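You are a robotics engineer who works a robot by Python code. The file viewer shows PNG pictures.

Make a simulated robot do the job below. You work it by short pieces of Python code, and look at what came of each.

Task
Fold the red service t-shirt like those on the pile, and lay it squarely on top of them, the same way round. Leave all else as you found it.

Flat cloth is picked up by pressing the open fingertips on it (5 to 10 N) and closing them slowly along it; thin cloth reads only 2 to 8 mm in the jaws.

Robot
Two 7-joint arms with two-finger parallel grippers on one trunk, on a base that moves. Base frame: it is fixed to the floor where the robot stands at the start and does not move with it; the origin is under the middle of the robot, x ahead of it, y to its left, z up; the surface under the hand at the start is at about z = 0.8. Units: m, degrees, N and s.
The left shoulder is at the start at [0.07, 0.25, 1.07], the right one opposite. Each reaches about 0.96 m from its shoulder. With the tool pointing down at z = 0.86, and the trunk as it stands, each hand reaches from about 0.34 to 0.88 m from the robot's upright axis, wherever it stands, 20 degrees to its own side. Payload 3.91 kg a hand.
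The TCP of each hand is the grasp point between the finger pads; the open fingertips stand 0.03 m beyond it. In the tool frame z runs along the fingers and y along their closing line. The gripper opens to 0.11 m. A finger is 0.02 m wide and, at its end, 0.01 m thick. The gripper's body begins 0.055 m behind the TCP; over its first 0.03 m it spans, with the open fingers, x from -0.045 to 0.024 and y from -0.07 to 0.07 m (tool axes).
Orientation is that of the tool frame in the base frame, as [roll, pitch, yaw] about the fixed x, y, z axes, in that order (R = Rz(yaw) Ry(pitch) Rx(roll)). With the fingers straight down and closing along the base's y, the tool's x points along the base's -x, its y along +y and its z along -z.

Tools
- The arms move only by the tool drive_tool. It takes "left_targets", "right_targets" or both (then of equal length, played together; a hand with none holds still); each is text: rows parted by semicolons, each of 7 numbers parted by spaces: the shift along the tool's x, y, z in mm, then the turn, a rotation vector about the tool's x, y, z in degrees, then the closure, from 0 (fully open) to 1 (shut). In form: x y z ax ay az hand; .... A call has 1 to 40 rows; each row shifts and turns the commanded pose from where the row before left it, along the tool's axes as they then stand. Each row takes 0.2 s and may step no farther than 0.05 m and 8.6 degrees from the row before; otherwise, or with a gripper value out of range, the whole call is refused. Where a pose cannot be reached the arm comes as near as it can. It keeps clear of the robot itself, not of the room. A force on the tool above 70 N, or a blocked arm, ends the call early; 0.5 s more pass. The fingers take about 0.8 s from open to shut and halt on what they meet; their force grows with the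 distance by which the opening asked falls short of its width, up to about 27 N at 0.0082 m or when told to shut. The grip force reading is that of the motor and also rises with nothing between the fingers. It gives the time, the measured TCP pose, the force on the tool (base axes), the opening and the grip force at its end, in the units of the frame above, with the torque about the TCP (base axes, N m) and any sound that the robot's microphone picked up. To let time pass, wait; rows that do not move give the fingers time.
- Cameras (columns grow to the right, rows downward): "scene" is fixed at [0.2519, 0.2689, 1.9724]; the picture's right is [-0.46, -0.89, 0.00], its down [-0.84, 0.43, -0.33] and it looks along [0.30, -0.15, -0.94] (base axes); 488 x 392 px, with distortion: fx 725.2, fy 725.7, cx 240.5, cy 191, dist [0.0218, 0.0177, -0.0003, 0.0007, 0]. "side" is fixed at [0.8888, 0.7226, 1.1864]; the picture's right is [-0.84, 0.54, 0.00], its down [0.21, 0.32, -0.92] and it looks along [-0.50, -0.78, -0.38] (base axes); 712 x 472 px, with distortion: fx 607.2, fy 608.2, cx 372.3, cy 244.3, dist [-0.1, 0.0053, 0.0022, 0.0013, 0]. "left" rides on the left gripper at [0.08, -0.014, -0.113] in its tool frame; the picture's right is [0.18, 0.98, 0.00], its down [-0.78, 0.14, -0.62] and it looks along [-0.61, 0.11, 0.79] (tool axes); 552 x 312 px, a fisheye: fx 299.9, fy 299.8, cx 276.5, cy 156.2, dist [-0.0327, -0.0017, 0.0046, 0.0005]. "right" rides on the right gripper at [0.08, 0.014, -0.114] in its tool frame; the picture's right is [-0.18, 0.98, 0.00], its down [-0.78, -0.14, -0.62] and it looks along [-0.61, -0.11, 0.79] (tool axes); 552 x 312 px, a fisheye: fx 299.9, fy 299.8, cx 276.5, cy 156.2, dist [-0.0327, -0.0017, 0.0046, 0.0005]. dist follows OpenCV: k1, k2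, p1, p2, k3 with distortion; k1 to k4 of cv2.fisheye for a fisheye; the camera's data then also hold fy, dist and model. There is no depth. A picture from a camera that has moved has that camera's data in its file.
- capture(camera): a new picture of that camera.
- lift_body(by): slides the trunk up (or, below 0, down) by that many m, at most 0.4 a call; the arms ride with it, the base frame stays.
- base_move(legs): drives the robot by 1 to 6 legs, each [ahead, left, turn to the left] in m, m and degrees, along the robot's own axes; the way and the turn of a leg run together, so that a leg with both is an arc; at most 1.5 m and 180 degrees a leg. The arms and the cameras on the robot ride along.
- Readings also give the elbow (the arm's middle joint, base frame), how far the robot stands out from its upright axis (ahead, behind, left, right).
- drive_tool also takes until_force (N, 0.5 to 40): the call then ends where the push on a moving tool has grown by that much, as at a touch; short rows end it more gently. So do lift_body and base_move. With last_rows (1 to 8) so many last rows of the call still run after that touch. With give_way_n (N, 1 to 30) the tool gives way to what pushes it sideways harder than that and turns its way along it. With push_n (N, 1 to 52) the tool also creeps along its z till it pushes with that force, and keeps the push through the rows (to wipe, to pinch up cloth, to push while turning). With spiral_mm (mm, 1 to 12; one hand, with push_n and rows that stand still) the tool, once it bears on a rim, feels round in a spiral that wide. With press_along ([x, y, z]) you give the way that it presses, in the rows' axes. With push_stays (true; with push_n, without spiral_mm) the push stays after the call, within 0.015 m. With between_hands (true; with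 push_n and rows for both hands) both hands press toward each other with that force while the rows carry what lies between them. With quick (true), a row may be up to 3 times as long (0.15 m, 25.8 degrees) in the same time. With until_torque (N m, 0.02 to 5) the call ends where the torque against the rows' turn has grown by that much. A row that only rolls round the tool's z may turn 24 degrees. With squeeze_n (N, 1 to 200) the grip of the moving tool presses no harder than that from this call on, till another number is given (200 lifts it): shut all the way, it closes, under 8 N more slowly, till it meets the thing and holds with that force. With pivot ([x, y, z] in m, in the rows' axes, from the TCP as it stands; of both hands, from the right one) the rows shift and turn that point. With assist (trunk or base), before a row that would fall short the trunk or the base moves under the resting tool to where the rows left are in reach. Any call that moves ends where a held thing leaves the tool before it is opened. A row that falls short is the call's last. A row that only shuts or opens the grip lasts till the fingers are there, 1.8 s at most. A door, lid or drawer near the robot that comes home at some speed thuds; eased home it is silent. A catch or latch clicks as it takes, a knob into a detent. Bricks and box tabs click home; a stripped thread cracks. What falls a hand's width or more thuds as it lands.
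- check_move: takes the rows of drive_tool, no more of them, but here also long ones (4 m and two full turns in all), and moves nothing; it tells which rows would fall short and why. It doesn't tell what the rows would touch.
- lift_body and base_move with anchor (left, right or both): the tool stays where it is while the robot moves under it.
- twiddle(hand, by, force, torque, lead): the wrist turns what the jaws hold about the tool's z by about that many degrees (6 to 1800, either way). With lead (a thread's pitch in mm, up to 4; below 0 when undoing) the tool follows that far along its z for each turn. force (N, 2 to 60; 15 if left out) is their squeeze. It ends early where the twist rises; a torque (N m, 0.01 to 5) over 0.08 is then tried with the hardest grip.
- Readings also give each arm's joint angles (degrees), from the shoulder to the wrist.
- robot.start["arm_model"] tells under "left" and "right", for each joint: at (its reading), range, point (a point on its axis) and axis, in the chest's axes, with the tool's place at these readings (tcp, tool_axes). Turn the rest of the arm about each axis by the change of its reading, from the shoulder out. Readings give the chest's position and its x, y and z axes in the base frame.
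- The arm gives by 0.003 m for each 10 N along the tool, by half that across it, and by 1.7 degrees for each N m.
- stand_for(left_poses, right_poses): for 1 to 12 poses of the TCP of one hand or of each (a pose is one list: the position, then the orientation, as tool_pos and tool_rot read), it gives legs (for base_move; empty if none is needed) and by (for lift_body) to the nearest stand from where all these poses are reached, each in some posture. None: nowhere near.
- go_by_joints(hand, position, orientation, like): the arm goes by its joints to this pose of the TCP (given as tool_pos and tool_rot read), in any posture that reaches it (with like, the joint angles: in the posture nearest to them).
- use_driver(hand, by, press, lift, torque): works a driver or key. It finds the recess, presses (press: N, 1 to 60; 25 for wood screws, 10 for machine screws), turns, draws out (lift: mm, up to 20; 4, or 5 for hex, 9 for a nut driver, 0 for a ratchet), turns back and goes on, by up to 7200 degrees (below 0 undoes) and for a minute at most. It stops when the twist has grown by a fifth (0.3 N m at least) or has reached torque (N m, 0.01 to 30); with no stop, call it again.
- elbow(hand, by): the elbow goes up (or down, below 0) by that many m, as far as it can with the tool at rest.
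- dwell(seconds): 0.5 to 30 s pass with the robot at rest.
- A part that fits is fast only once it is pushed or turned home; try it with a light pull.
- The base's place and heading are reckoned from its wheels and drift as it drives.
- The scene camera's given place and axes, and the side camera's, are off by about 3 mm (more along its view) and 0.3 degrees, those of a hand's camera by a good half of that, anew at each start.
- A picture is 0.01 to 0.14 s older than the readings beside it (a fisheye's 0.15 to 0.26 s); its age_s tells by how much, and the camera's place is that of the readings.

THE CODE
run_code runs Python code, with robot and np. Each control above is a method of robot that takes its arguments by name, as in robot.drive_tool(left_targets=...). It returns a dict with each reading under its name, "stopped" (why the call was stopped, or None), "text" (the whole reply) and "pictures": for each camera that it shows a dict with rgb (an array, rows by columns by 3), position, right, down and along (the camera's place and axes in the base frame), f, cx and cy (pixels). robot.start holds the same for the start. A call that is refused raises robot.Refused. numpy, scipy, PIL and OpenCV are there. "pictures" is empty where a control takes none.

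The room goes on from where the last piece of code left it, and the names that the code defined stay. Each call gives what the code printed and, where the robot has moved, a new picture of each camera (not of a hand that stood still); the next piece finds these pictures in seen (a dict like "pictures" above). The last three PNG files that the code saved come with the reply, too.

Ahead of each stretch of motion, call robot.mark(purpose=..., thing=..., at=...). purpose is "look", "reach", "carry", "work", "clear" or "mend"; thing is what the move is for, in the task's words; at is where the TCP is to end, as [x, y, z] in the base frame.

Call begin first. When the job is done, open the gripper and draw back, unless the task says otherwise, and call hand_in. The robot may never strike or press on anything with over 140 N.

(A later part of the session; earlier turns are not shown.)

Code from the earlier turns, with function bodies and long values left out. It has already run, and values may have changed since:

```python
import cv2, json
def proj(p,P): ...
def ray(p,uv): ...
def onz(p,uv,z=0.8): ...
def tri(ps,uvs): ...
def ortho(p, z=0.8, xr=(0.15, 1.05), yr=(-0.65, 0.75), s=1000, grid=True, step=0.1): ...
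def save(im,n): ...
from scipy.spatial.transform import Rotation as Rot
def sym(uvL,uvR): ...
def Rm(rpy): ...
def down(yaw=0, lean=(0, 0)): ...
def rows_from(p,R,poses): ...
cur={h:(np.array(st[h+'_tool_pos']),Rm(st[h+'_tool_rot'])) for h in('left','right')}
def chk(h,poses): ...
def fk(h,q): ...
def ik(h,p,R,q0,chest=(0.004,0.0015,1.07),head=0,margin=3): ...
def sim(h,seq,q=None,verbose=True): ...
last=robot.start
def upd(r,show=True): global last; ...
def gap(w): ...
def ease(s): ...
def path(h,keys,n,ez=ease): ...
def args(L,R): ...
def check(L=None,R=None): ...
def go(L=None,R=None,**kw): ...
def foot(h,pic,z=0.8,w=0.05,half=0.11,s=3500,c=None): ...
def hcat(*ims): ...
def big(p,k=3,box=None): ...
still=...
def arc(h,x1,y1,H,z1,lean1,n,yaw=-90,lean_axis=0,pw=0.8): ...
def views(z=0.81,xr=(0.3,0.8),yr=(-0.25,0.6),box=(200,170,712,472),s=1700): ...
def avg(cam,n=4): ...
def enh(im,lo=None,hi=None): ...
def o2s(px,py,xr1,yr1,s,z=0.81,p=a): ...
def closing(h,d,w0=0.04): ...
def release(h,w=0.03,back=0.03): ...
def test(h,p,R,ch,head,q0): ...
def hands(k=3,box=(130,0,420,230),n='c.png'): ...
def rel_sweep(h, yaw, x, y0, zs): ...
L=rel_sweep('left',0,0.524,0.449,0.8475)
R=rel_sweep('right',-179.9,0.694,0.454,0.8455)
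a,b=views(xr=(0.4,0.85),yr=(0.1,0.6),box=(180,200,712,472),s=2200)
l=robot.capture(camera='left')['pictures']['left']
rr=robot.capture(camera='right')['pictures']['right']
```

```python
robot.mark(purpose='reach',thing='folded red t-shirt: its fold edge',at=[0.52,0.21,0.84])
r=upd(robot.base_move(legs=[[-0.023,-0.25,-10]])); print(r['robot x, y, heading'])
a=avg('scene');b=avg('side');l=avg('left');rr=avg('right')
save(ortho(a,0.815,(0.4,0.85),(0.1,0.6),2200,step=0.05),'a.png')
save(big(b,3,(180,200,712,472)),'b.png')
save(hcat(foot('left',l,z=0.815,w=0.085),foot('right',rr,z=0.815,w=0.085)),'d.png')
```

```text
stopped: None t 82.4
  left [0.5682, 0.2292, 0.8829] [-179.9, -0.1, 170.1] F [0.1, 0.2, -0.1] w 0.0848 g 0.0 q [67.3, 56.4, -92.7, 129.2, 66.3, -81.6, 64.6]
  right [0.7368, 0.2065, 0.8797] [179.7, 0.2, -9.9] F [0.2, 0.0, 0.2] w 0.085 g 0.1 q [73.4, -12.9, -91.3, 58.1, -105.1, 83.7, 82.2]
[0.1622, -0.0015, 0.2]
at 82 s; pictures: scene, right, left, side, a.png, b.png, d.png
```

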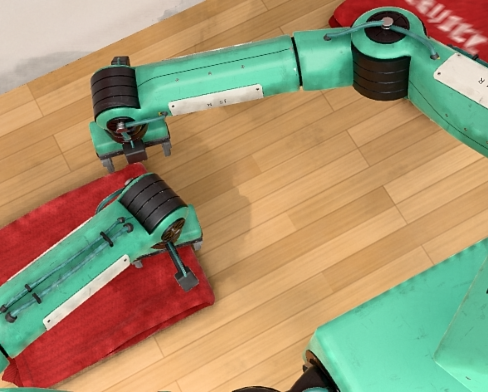

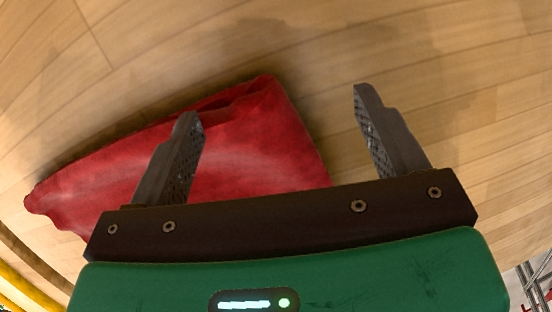

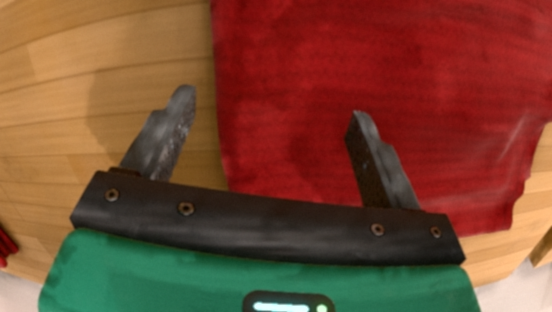

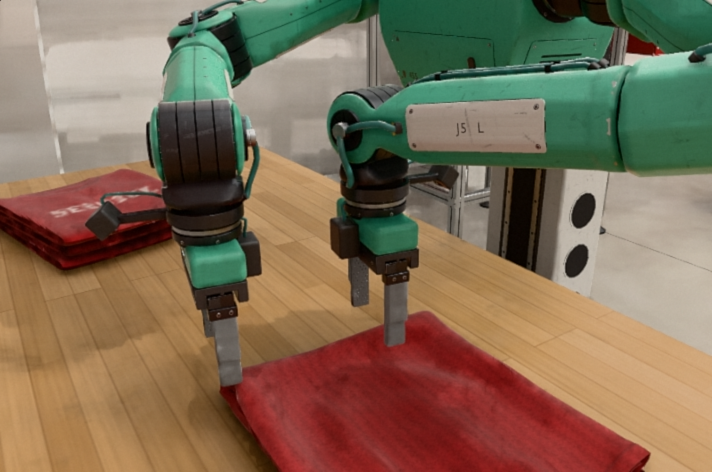

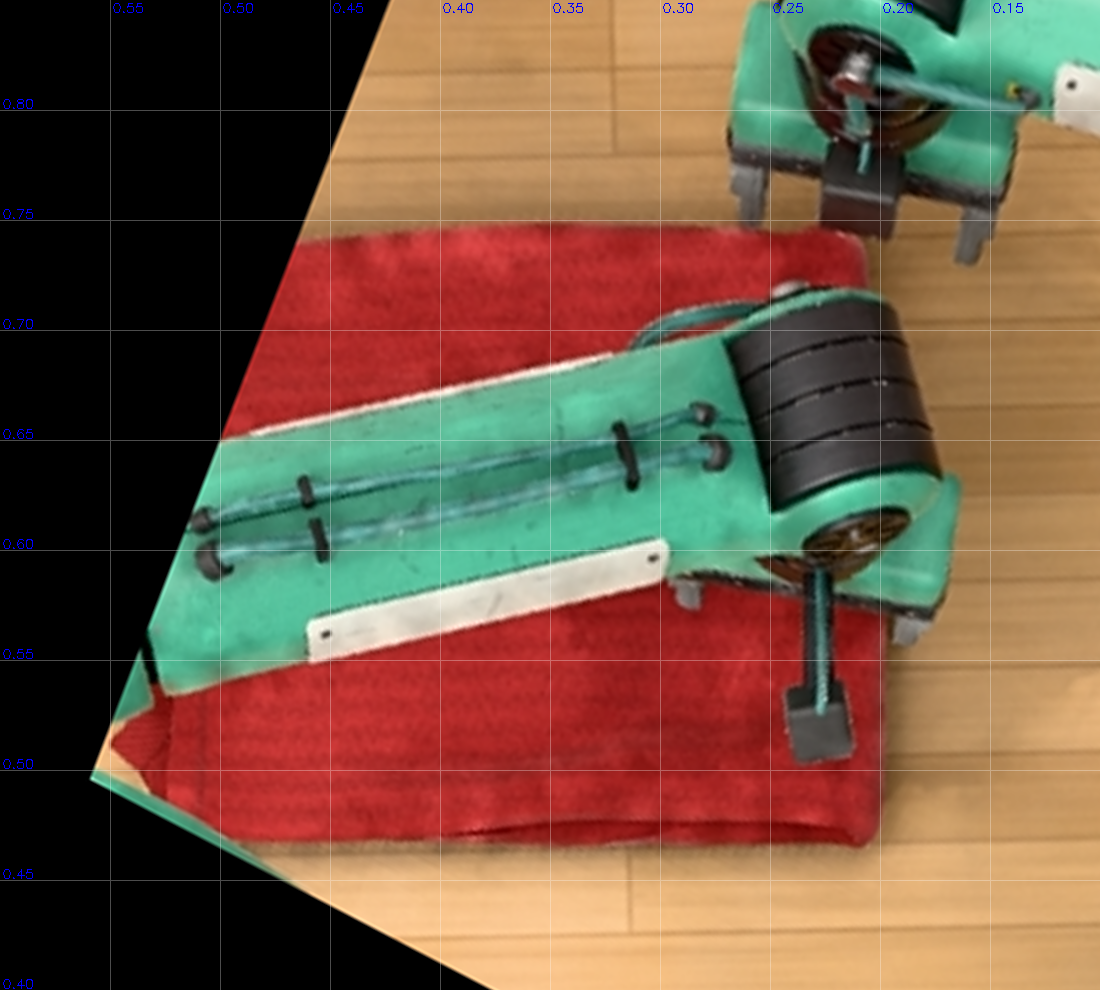

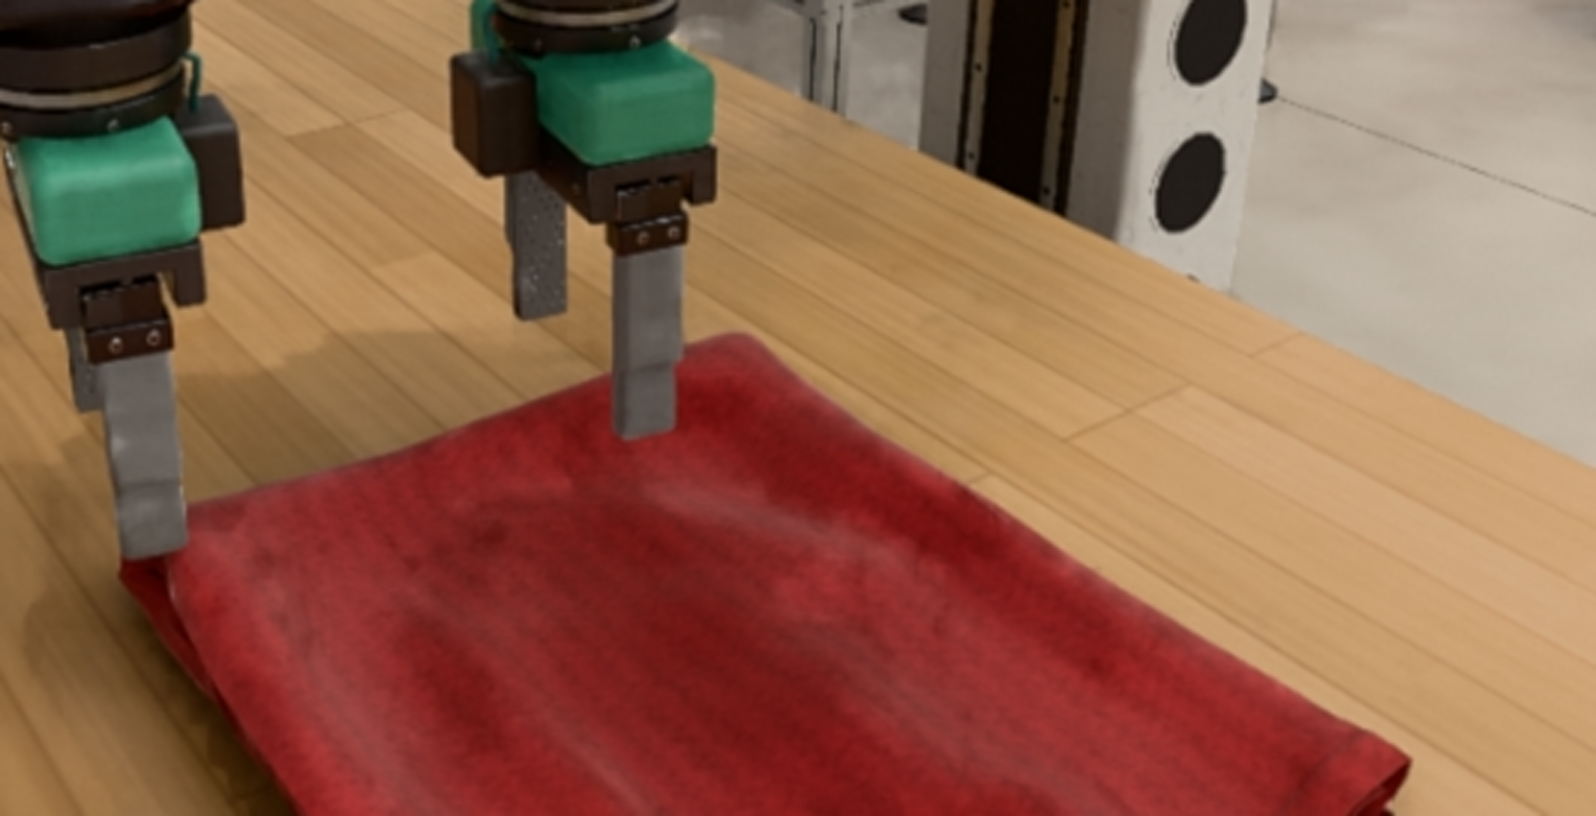

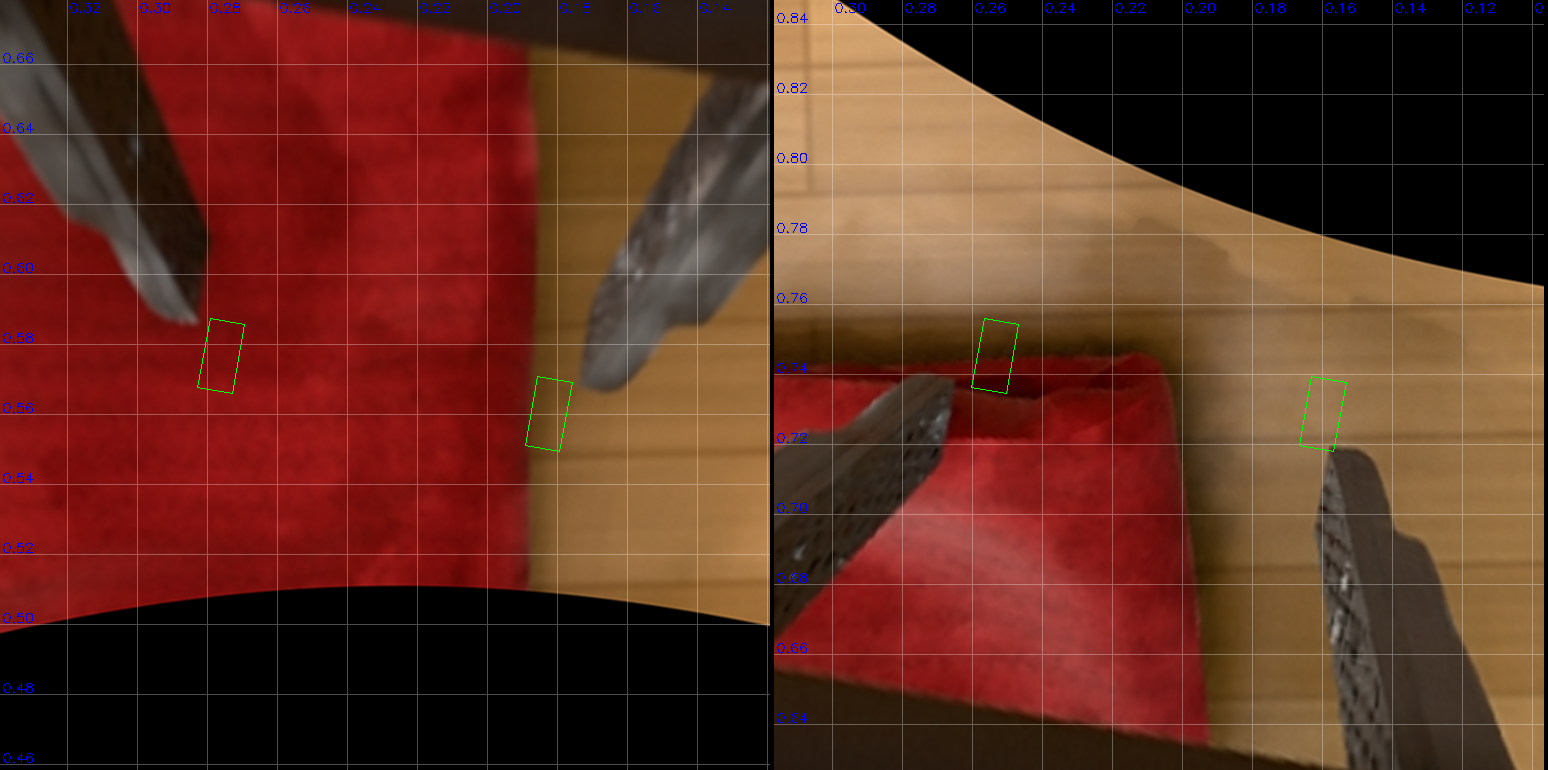

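```python
t=np.radians(9); ya=np.array([0,np.cos(t),np.sin(t)]); za=np.array([0,np.sin(t),-np.cos(t)])
def tcp_for(x,yin,zin,w=0.05): return np.array([x,yin,zin])-ya*w/2-za*0.03
pL=tcp_for(0.512,0.189+0.042,0.8115); pR=tcp_for(0.700,0.201+0.042,0.810)
L=path('left',[(0.6,pL-za*0.036,down(0,(0,9)),gap(0.05)),(1,pL-za*0.005,down(0,(0,9)),gap(0.05))],9)
R=path('right',[(0.6,pR-za*0.036,down(-179.9,(0,9)),gap(0.05)),(1,pR-za*0.005,down(-179.9,(0,9)),gap(0.05))],9)
print(pL,pR)
if check(L,R):
    r=go(L,R)
    r=go(still('left',7),still('right',7),push_n=7); print(r['left_moment'],r['right_moment'])
hands(n='d.png')
save(big(robot.capture(camera='side')['pictures']['side'],5,(190,260,470,440)),'b.png')
```

```text
[0.512      0.20161476 0.83721979] [0.7        0.21361476 0.83571979]
check: every row is in reach
stopped: None t 84.7
  left [0.5116, 0.2003, 0.8426] [171.0, 0.2, 179.8] F [0.1, -0.2, 0.3] w 0.0516 g 0.0 q [61.7, 47.6, -98.3, 132.4, 55.2, -91.4, 88.1]
  right [0.7002, 0.2124, 0.8414] [-171.0, 0.0, 0.2] F [0.4, 0.0, 0.6] w 0.0492 g 0.1 q [68.5, -7.9, -92.4, 67.8, -108.2, 73.8, 77.2]
stopped: None t 86.3
  left [0.5115, 0.2008, 0.8359] [171.4, 0.3, 179.9] F [1.0, -1.1, 6.5] w 0.0518 g 0.3 q [60.9, 47.8, -98.5, 131.7, 54.3, -90.3, 87.6]
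  right [0.6995, 0.2137, 0.8332] [-171.1, 0.1, 0.1] F [-1.4, -2.3, 6.1] w 0.0492 g 1.0 q [67.8, -8.5, -92.8, 66.5, -108.4, 73.3, 76.7]
[-0.16, 0.01, 0.06] [-0.12, 0.11, -0.04]
at 87 s; pictures: scene, right, left, side, d.png, b.png
```

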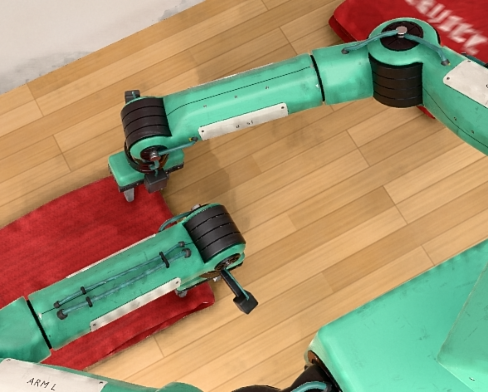

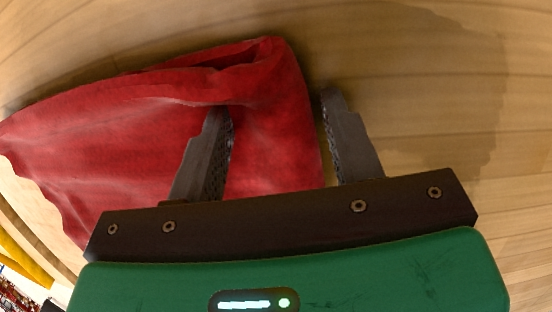

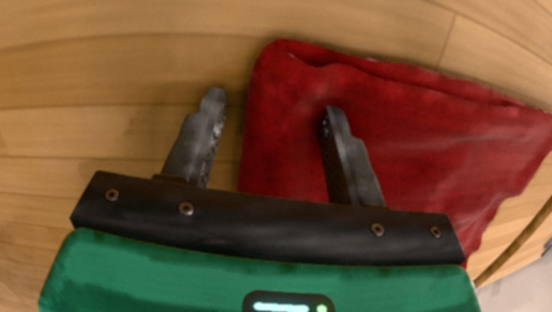

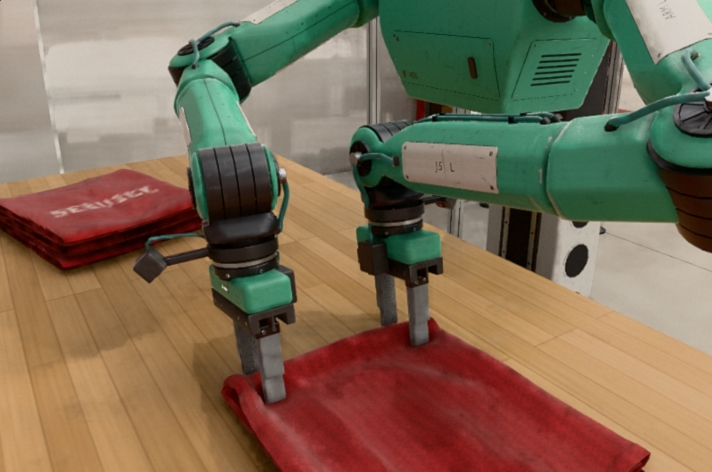

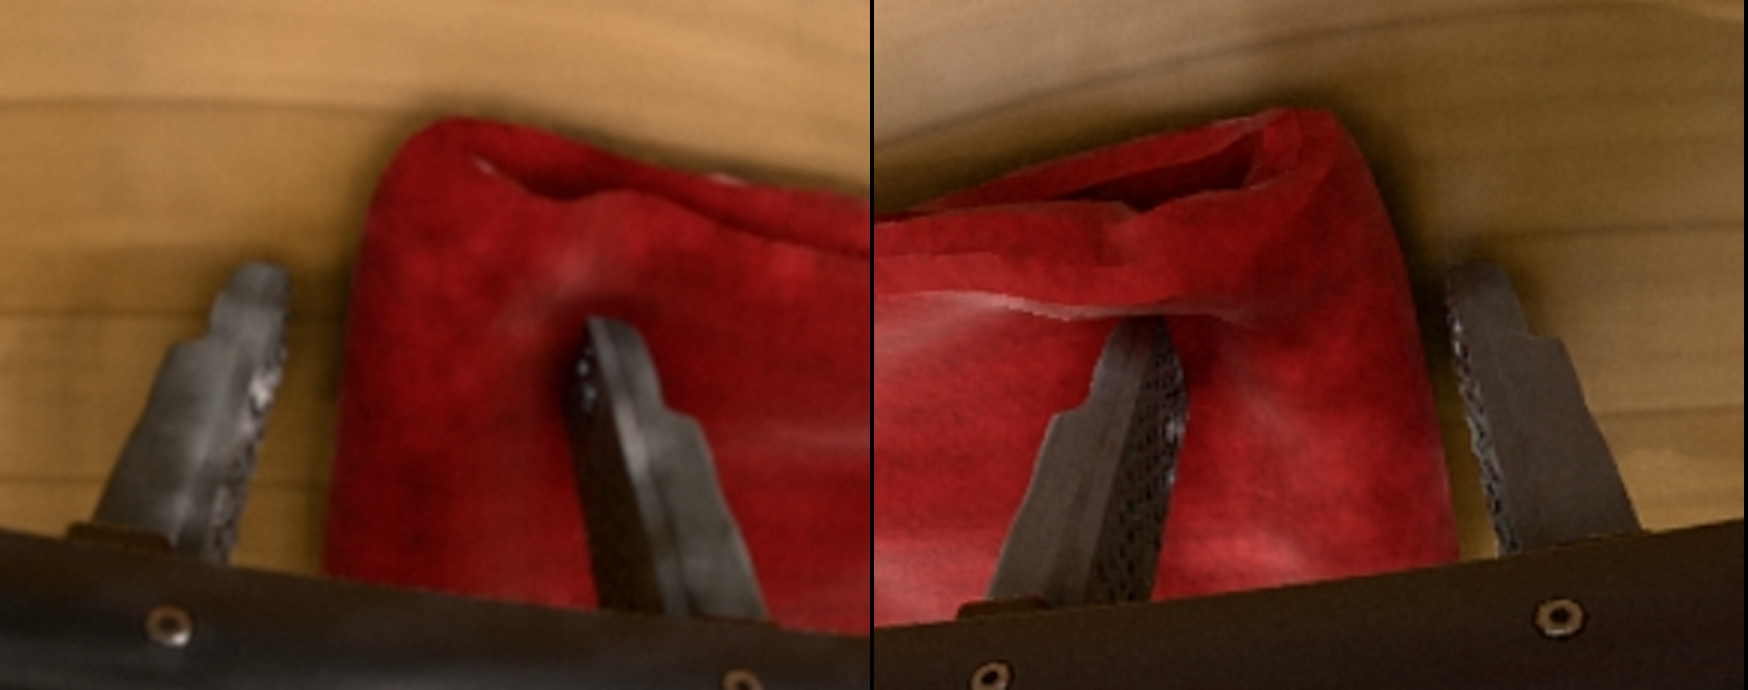

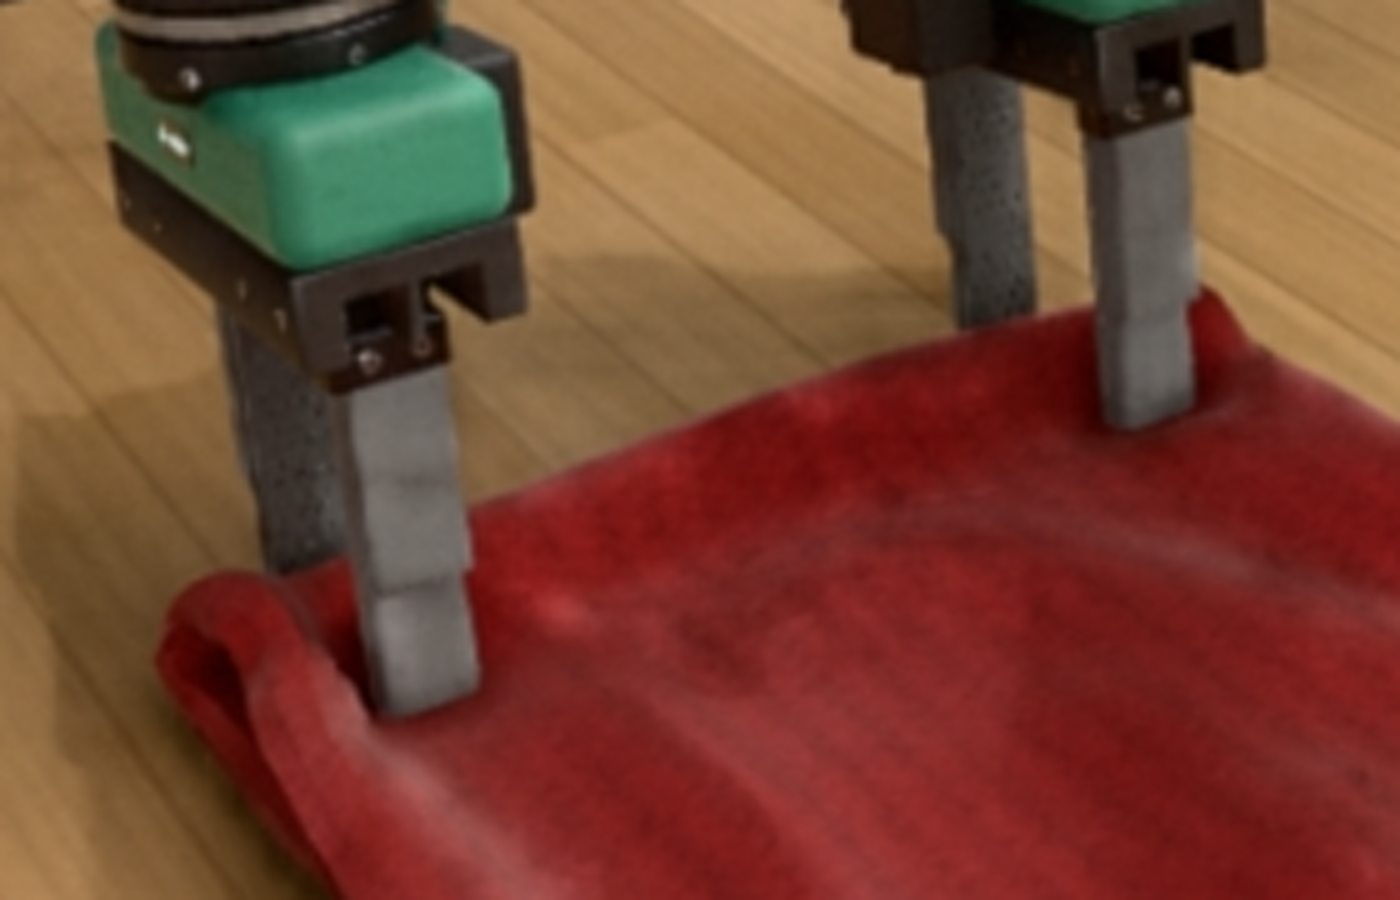

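```python
def closing2(h,d,w0,wend):
    p,R=cur[h]; d=np.array(d,float); out=[]
    for w in list(np.arange(w0-0.005,0.0139,-0.005))+[0,0,0,0]:
        out.append((p+d*min((w0-w)/2,(w0-wend)/2),R,gap(w)))
    return out
r=go(closing2('left',[0,1,0],0.05,0.015),closing2('right',[0,1,0],0.05,0.015),push_n=7)
hands(n='d.png')
save(big(robot.capture(camera='side')['pictures']['side'],5,(190,260,470,440)),'b.png')
```

```text
stopped: None t 93.8
  left [0.5112, 0.2187, 0.8375] [170.8, 0.3, 179.9] F [0.6, 0.4, 7.0] w 0.0078 g 22.3 q [61.0, 50.6, -98.5, 132.4, 54.0, -89.9, 85.8]
  right [0.6996, 0.2314, 0.8344] [-170.9, 0.3, 0.1] F [-0.7, -1.1, 7.0] w 0.0086 g 12.1 q [67.8, -11.1, -92.5, 63.1, -108.1, 73.1, 75.9]
at 94 s; pictures: scene, right, left, side, d.png, b.png
```

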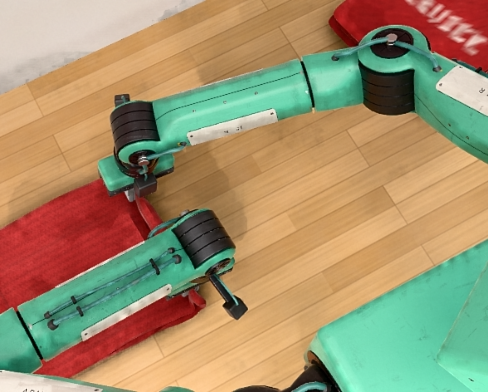

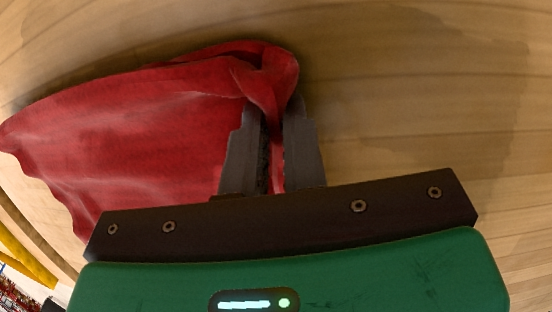

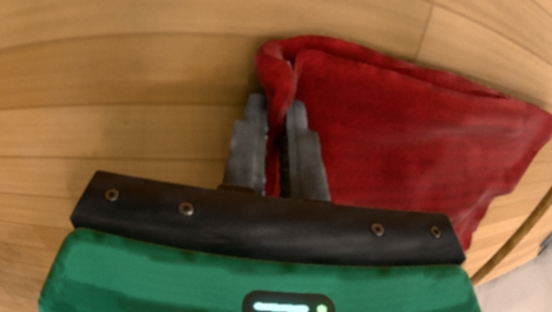

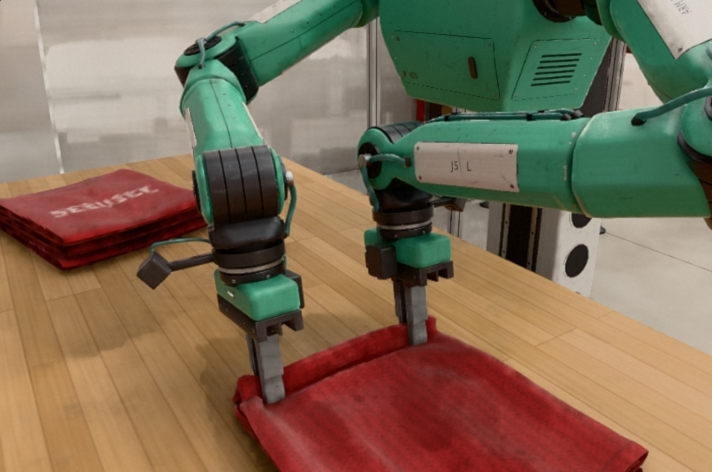

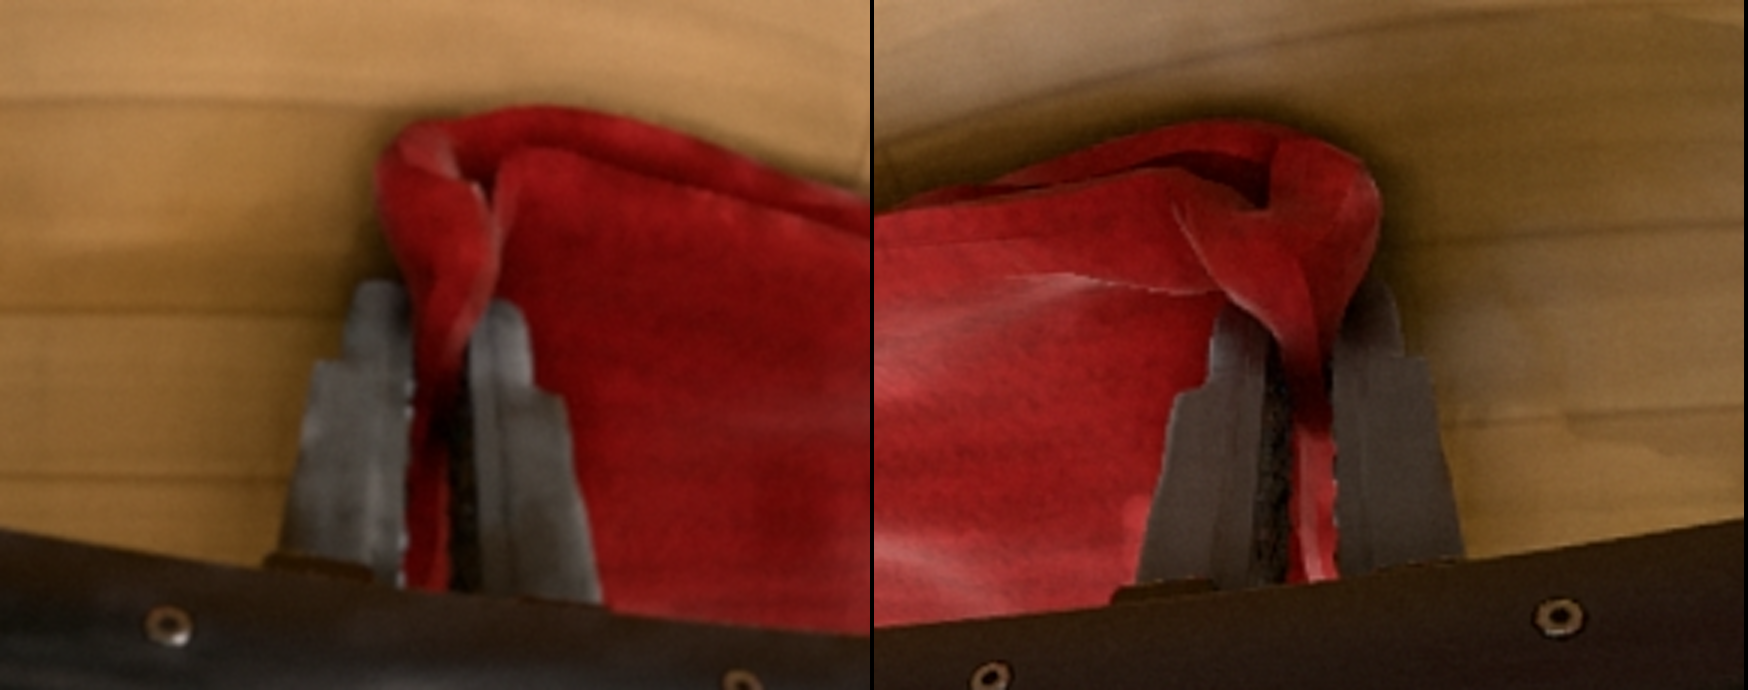

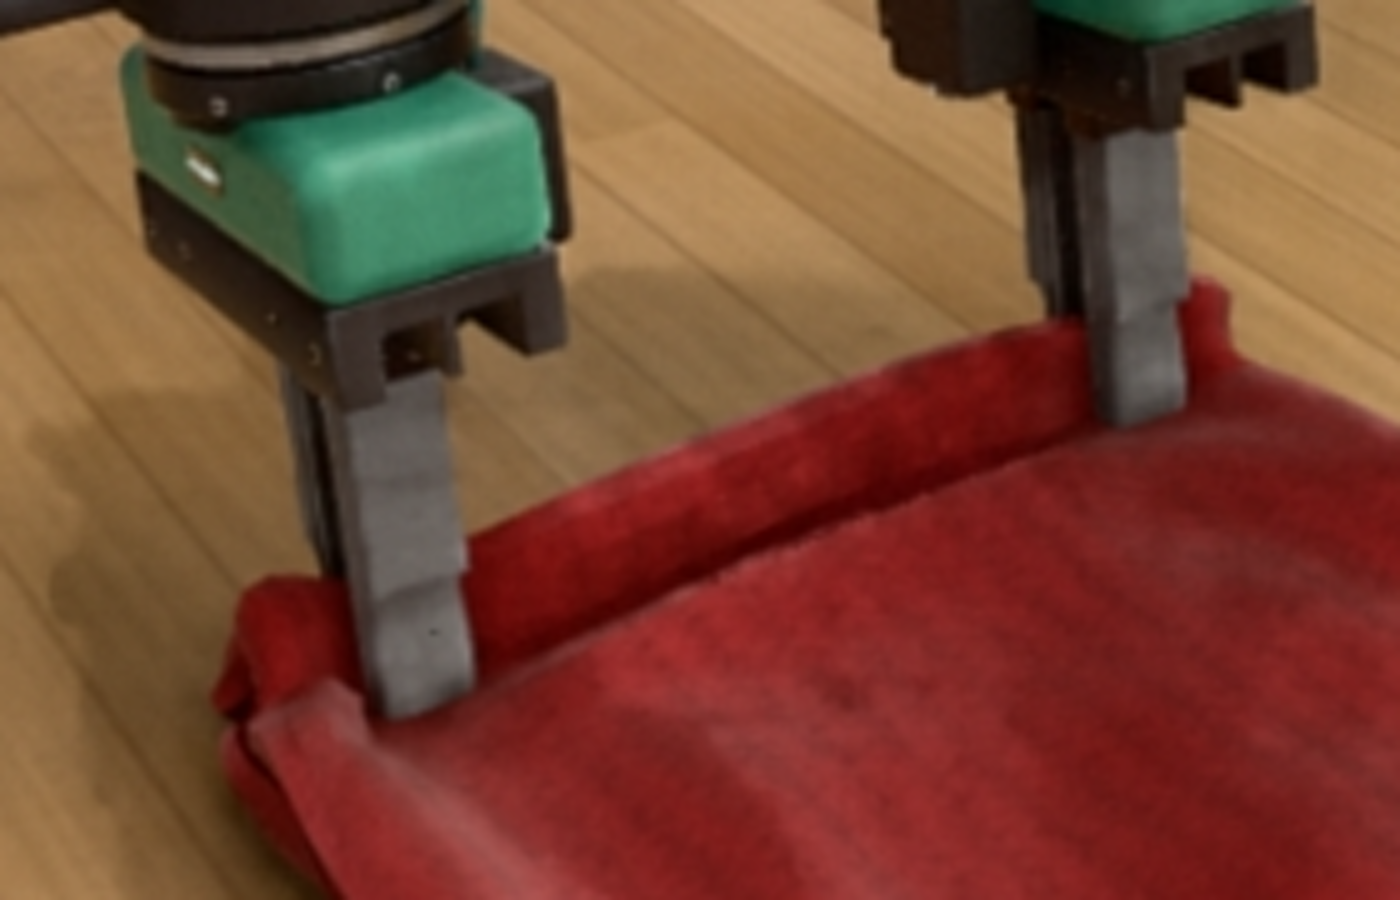

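```python
O=np.array([0.702,-0.264,0]); ang=15.0
e=np.array([np.cos(np.radians(ang)),np.sin(np.radians(ang)),0]); d=np.array([e[1],-e[0],0])
def pose_at(h,s,zt,lean,c=0.0,O_=None):
    sg=1 if h=='right' else -1
    R=Rot.from_euler('z',ang,degrees=True)*down(-179.9 if h=='right' else 0,(0,-lean))
    tip=(O if O_ is None else O_)+d*s+e*(sg*0.094+c)+[0,0,zt]
    return tip-R.apply([0,0,0.03]),R
qL=np.array(last['left_joint angles']);qR=np.array(last['right_joint angles'])
for (xb,yb,zb,hd) in[(0.17,-0.33,1.23,0),(0.17,-0.33,1.33,0),(0.17,-0.33,1.31,-8),(0.19,-0.37,1.31,0)]:
    print(xb,yb,zb,hd)
    for s,zt,ln in[(0.40,1.20,20),(0.25,1.08,25),(0.1,0.94,35),(0.03,0.87,40)]:
        print('  ',s,test('left',*pose_at('left',s,zt,ln),(xb,yb,zb),hd,[80,10,-85,80,85,-95,95]),test('right',*pose_at('right',s,zt,ln),(xb,yb,zb),hd,[80,10,-80,70,-95,95,40]))
for zb in(1.23,1.31):
  for y,z,ln in[(0.2,1.1,0),(0.12,1.24,0),(-0.05,1.245,10)]:
    print(zb,y,z,test('left',[0.53,y,z],down(3,(0,-ln)),(0.16,0,zb),0,qL),test('right',[0.718,y,z],down(-177,(0,-ln)),(0.16,0,zb),0,qR))
```

```text
0.17 -0.33 1.23 0
   0.4 ([111, -20, -90, 55, 110, -73, 91], 7, 2) ([103, 29, -85, 67, -104, 112, 17], 0, 0)
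   0.25 ([82, 3, -75, 95, 77, -81, 105], 0, 0) ([94, 19, -89, 77, -106, 110, 39], 0, 0)
   0.1 ([62, 30, -78, 119, 61, -65, 101], 0, 0) ([84, -2, -99, 65, -112, 108, 52], 0, 0)
   0.03 ([53, 43, -81, 122, 57, -50, 93], 0, 0) ([77, -16, -105, 48, -116, 105, 52], 0, 0)
0.17 -0.33 1.33 0
   0.4 ([99, -20, -90, 58, 98, -71, 94], 3, 1) ([95, 32, -87, 72, -106, 105, 22], 0, 0)
   0.25 ([74, 4, -81, 95, 69, -75, 104], 0, 0) ([87, 19, -93, 77, -111, 103, 41], 0, 0)
   0.1 ([54, 30, -84, 113, 53, -56, 97], 0, 0) ([76, -5, -103, 58, -117, 100, 52], 0, 0)
   0.03 ([46, 40, -85, 112, 51, -41, 88], 0, 0) ([61, -20, -90, 34, -142, 101, 44], 2, 1)
0.17 -0.33 1.31 -8
   0.4 ([91, -12, -76, 65, 82, -83, 99], 0, 0) ([97, 18, -88, 61, -106, 103, 16], 0, 0)
   0.25 ([75, 13, -78, 102, 69, -77, 109], 0, 0) ([89, 7, -93, 67, -110, 102, 36], 0, 0)
   0.1 ([54, 39, -81, 120, 51, -57, 103], 0, 0) ([77, -17, -104, 48, -117, 99, 45], 0, 0)
   0.03 ([43, 50, -82, 119, 46, -40, 96], 0, 0) ([61, -20, -90, 46, -145, 99, 44], 24, 9)
0.19 -0.37 1.31 0
   0.4 ([90, -15, -75, 69, 82, -84, 99], 0, 0) ([96, 30, -86, 76, -105, 108, 27], 0, 0)
   0.25 ([75, 9, -79, 103, 70, -77, 106], 0, 0) ([88, 16, -92, 78, -108, 106, 46], 0, 0)
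   0.1 ([55, 36, -83, 120, 55, -57, 97], 0, 0) ([77, -9, -103, 57, -115, 103, 54], 0, 0)
   0.03 ([46, 48, -85, 118, 53, -40, 87], 0, 0) ([62, -20, -90, 42, -141, 104, 48], 10, 4)
1.23 0.2 1.1 ([87, 54, -74, 138, 99, -100, 88], 0, 0) ([90, -12, -80, 65, -94, 99, 74], 0, 0)
1.23 0.12 1.24 ([103, 36, -68, 126, 117, -107, 99], 0, 0) ([100, -2, -73, 72, -85, 109, 73], 0, 0)
1.23 -0.05 1.245 ([99, 13, -65, 114, 107, -100, 109], 0, 0) ([107, 18, -83, 88, -77, 112, 69], 0, 0)
1.31 0.2 1.1 ([78, 55, -81, 139, 85, -95, 86], 0, 0) ([84, -11, -85, 66, -98, 93, 74], 0, 0)
1.31 0.12 1.24 ([94, 38, -72, 132, 107, -103, 100], 0, 0) ([94, -1, -77, 77, -89, 103, 75], 0, 0)
1.31 -0.05 1.245 ([90, 14, -70, 120, 97, -98, 110], 0, 0) ([97, 19, -81, 93, -85, 111, 72], 0, 0)
at 94 s; pictures: none, as the robot has not moved
```

```python
robot.mark(purpose='carry',thing='folded red t-shirt: onto the pile, print up, collar to the right',at=[0.618,-0.30,0.90])
r=upd(robot.lift_body(by=0.06))
if min(r['left_gripper_width'],r['right_gripper_width'])>0.005:
    L=path('left',[(0.45,[0.512,0.225,1.07],down(0,(0,3)),1),(0.8,[0.514,0.19,1.205],down(0,(0,-2)),1),(1,[0.52,0.11,1.25],down(2,(0,-5)),1)],20)
    R=path('right',[(0.45,[0.700,0.235,1.067],down(-179.9,(0,3)),1),(0.8,[0.702,0.20,1.202],down(-179.9,(0,-2)),1),(1,[0.708,0.126,1.247],down(-178,(0,-5)),1)],20)
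    if check(L,R): r=go(L,R)
save(big(robot.capture(camera='side')['pictures']['side'],3,(120,0,600,420)),'b.png')
```

```text
stopped: None t 95.1
  left [0.5122, 0.2192, 0.8945] [171.0, 0.2, 179.9] F [0.4, 0.4, -0.4] w 0.0076 g 22.5 q [61.0, 50.6, -98.6, 132.3, 54.0, -89.7, 85.7]
  right [0.7003, 0.2323, 0.8912] [-171.0, 0.3, 0.1] F [-0.1, 0.1, -0.1] w 0.0084 g 11.6 q [67.8, -11.2, -92.8, 62.9, -108.0, 73.0, 75.9]
check: every row is in reach
stopped: None t 99.8
  left [0.5209, 0.1095, 1.25] [-175.3, -0.3, -177.9] F [0.1, 0.4, -0.7] w 0.0076 g 22.0 q [98.0, 37.2, -68.7, 133.0, 112.1, -99.6, 101.5]
  right [0.7051, 0.1244, 1.2475] [175.0, -0.3, 1.8] F [0.1, 0.0, -0.1] w 0.0084 g 10.6 q [105.2, -1.1, -86.7, 78.2, -77.1, 100.7, 78.9]
at 100 s; pictures: scene, right, left, side, b.png
```

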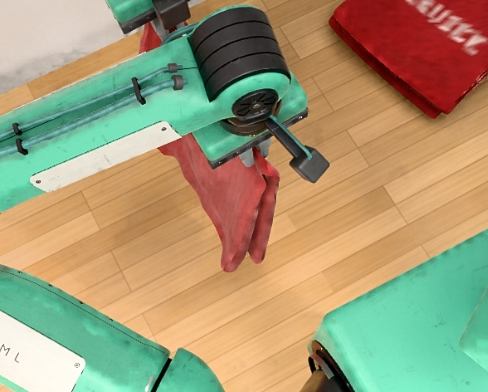

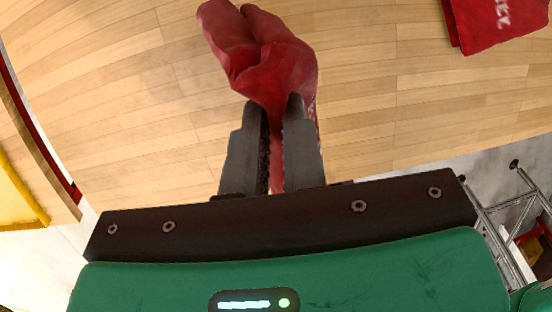

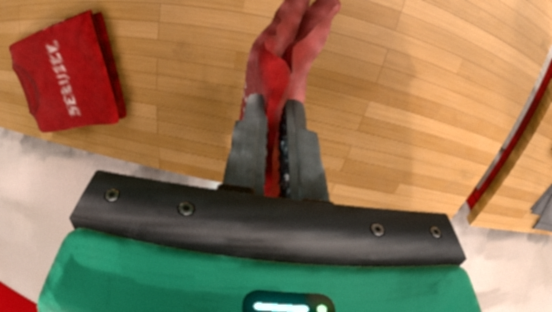

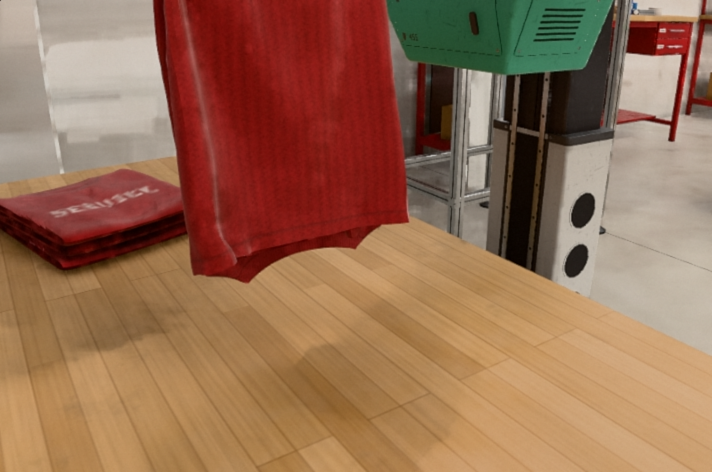

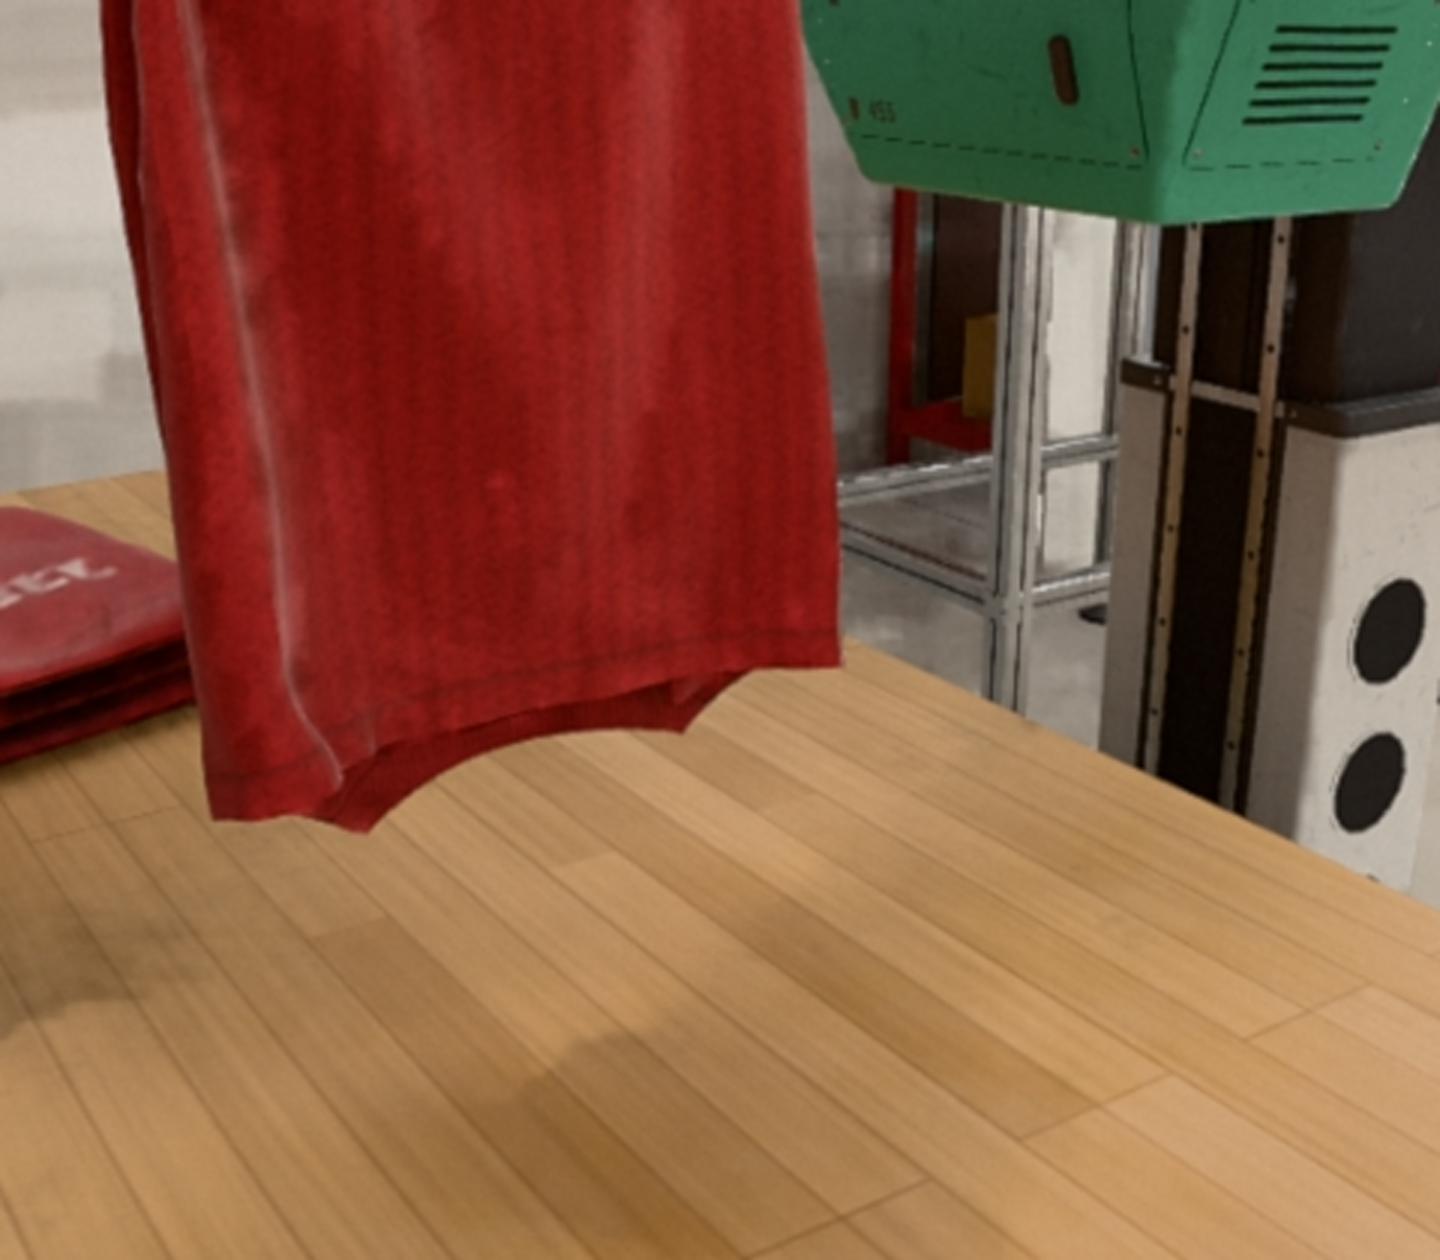

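```python
l=avg('left');rr=avg('right');b=avg('side');a=avg('scene')
def ony(p,uv,y):
    dd=ray(p,uv); t=(y-p['position'][1])/dd[:,1]; return p['position']+dd*t[:,None]
for y in(0.09,0.11,0.13): print(y,np.round(ony(b,[(242.5,277),(348,244),(191,273),(400,222)],y),3).tolist())
def outline(im,xr,yr,s,O_=None,Lg=0.356,W=0.272):
    O_=O if O_ is None else O_
    q=[O_+e*W/2,O_+e*W/2+d*Lg,O_-e*W/2+d*Lg,O_-e*W/2]
    cv2.polylines(im,[np.array([[(yr[1]-v[1])*s,(xr[1]-v[0])*s] for v in q]).astype(np.int32)],True,(0,255,0),1); return im
xr=(0.5,1.0);yr=(-0.7,-0.17)
save(hcat(outline(ortho(l,0.84,xr,yr,1450,step=0.05),xr,yr,1450),outline(ortho(a,0.843,xr,yr,1450,step=0.05),xr,yr,1450)),'a.png')
save(hcat(big(l,6,(0,0,140,145)),big(b,2,(120,100,460,320))),'b.png')
S3={'left':l,'right':rr,'scene':a,'side':b}
```

```text
0.09 [[0.665, 0.09, 0.872], [0.518, 0.09, 0.881], [0.726, 0.09, 0.893], [0.435, 0.09, 0.895]]
0.11 [[0.672, 0.11, 0.882], [0.53, 0.11, 0.891], [0.731, 0.11, 0.902], [0.449, 0.11, 0.904]]
0.13 [[0.679, 0.13, 0.892], [0.541, 0.13, 0.901], [0.736, 0.13, 0.911], [0.464, 0.13, 0.914]]
at 101 s; pictures: a.png, b.png
```

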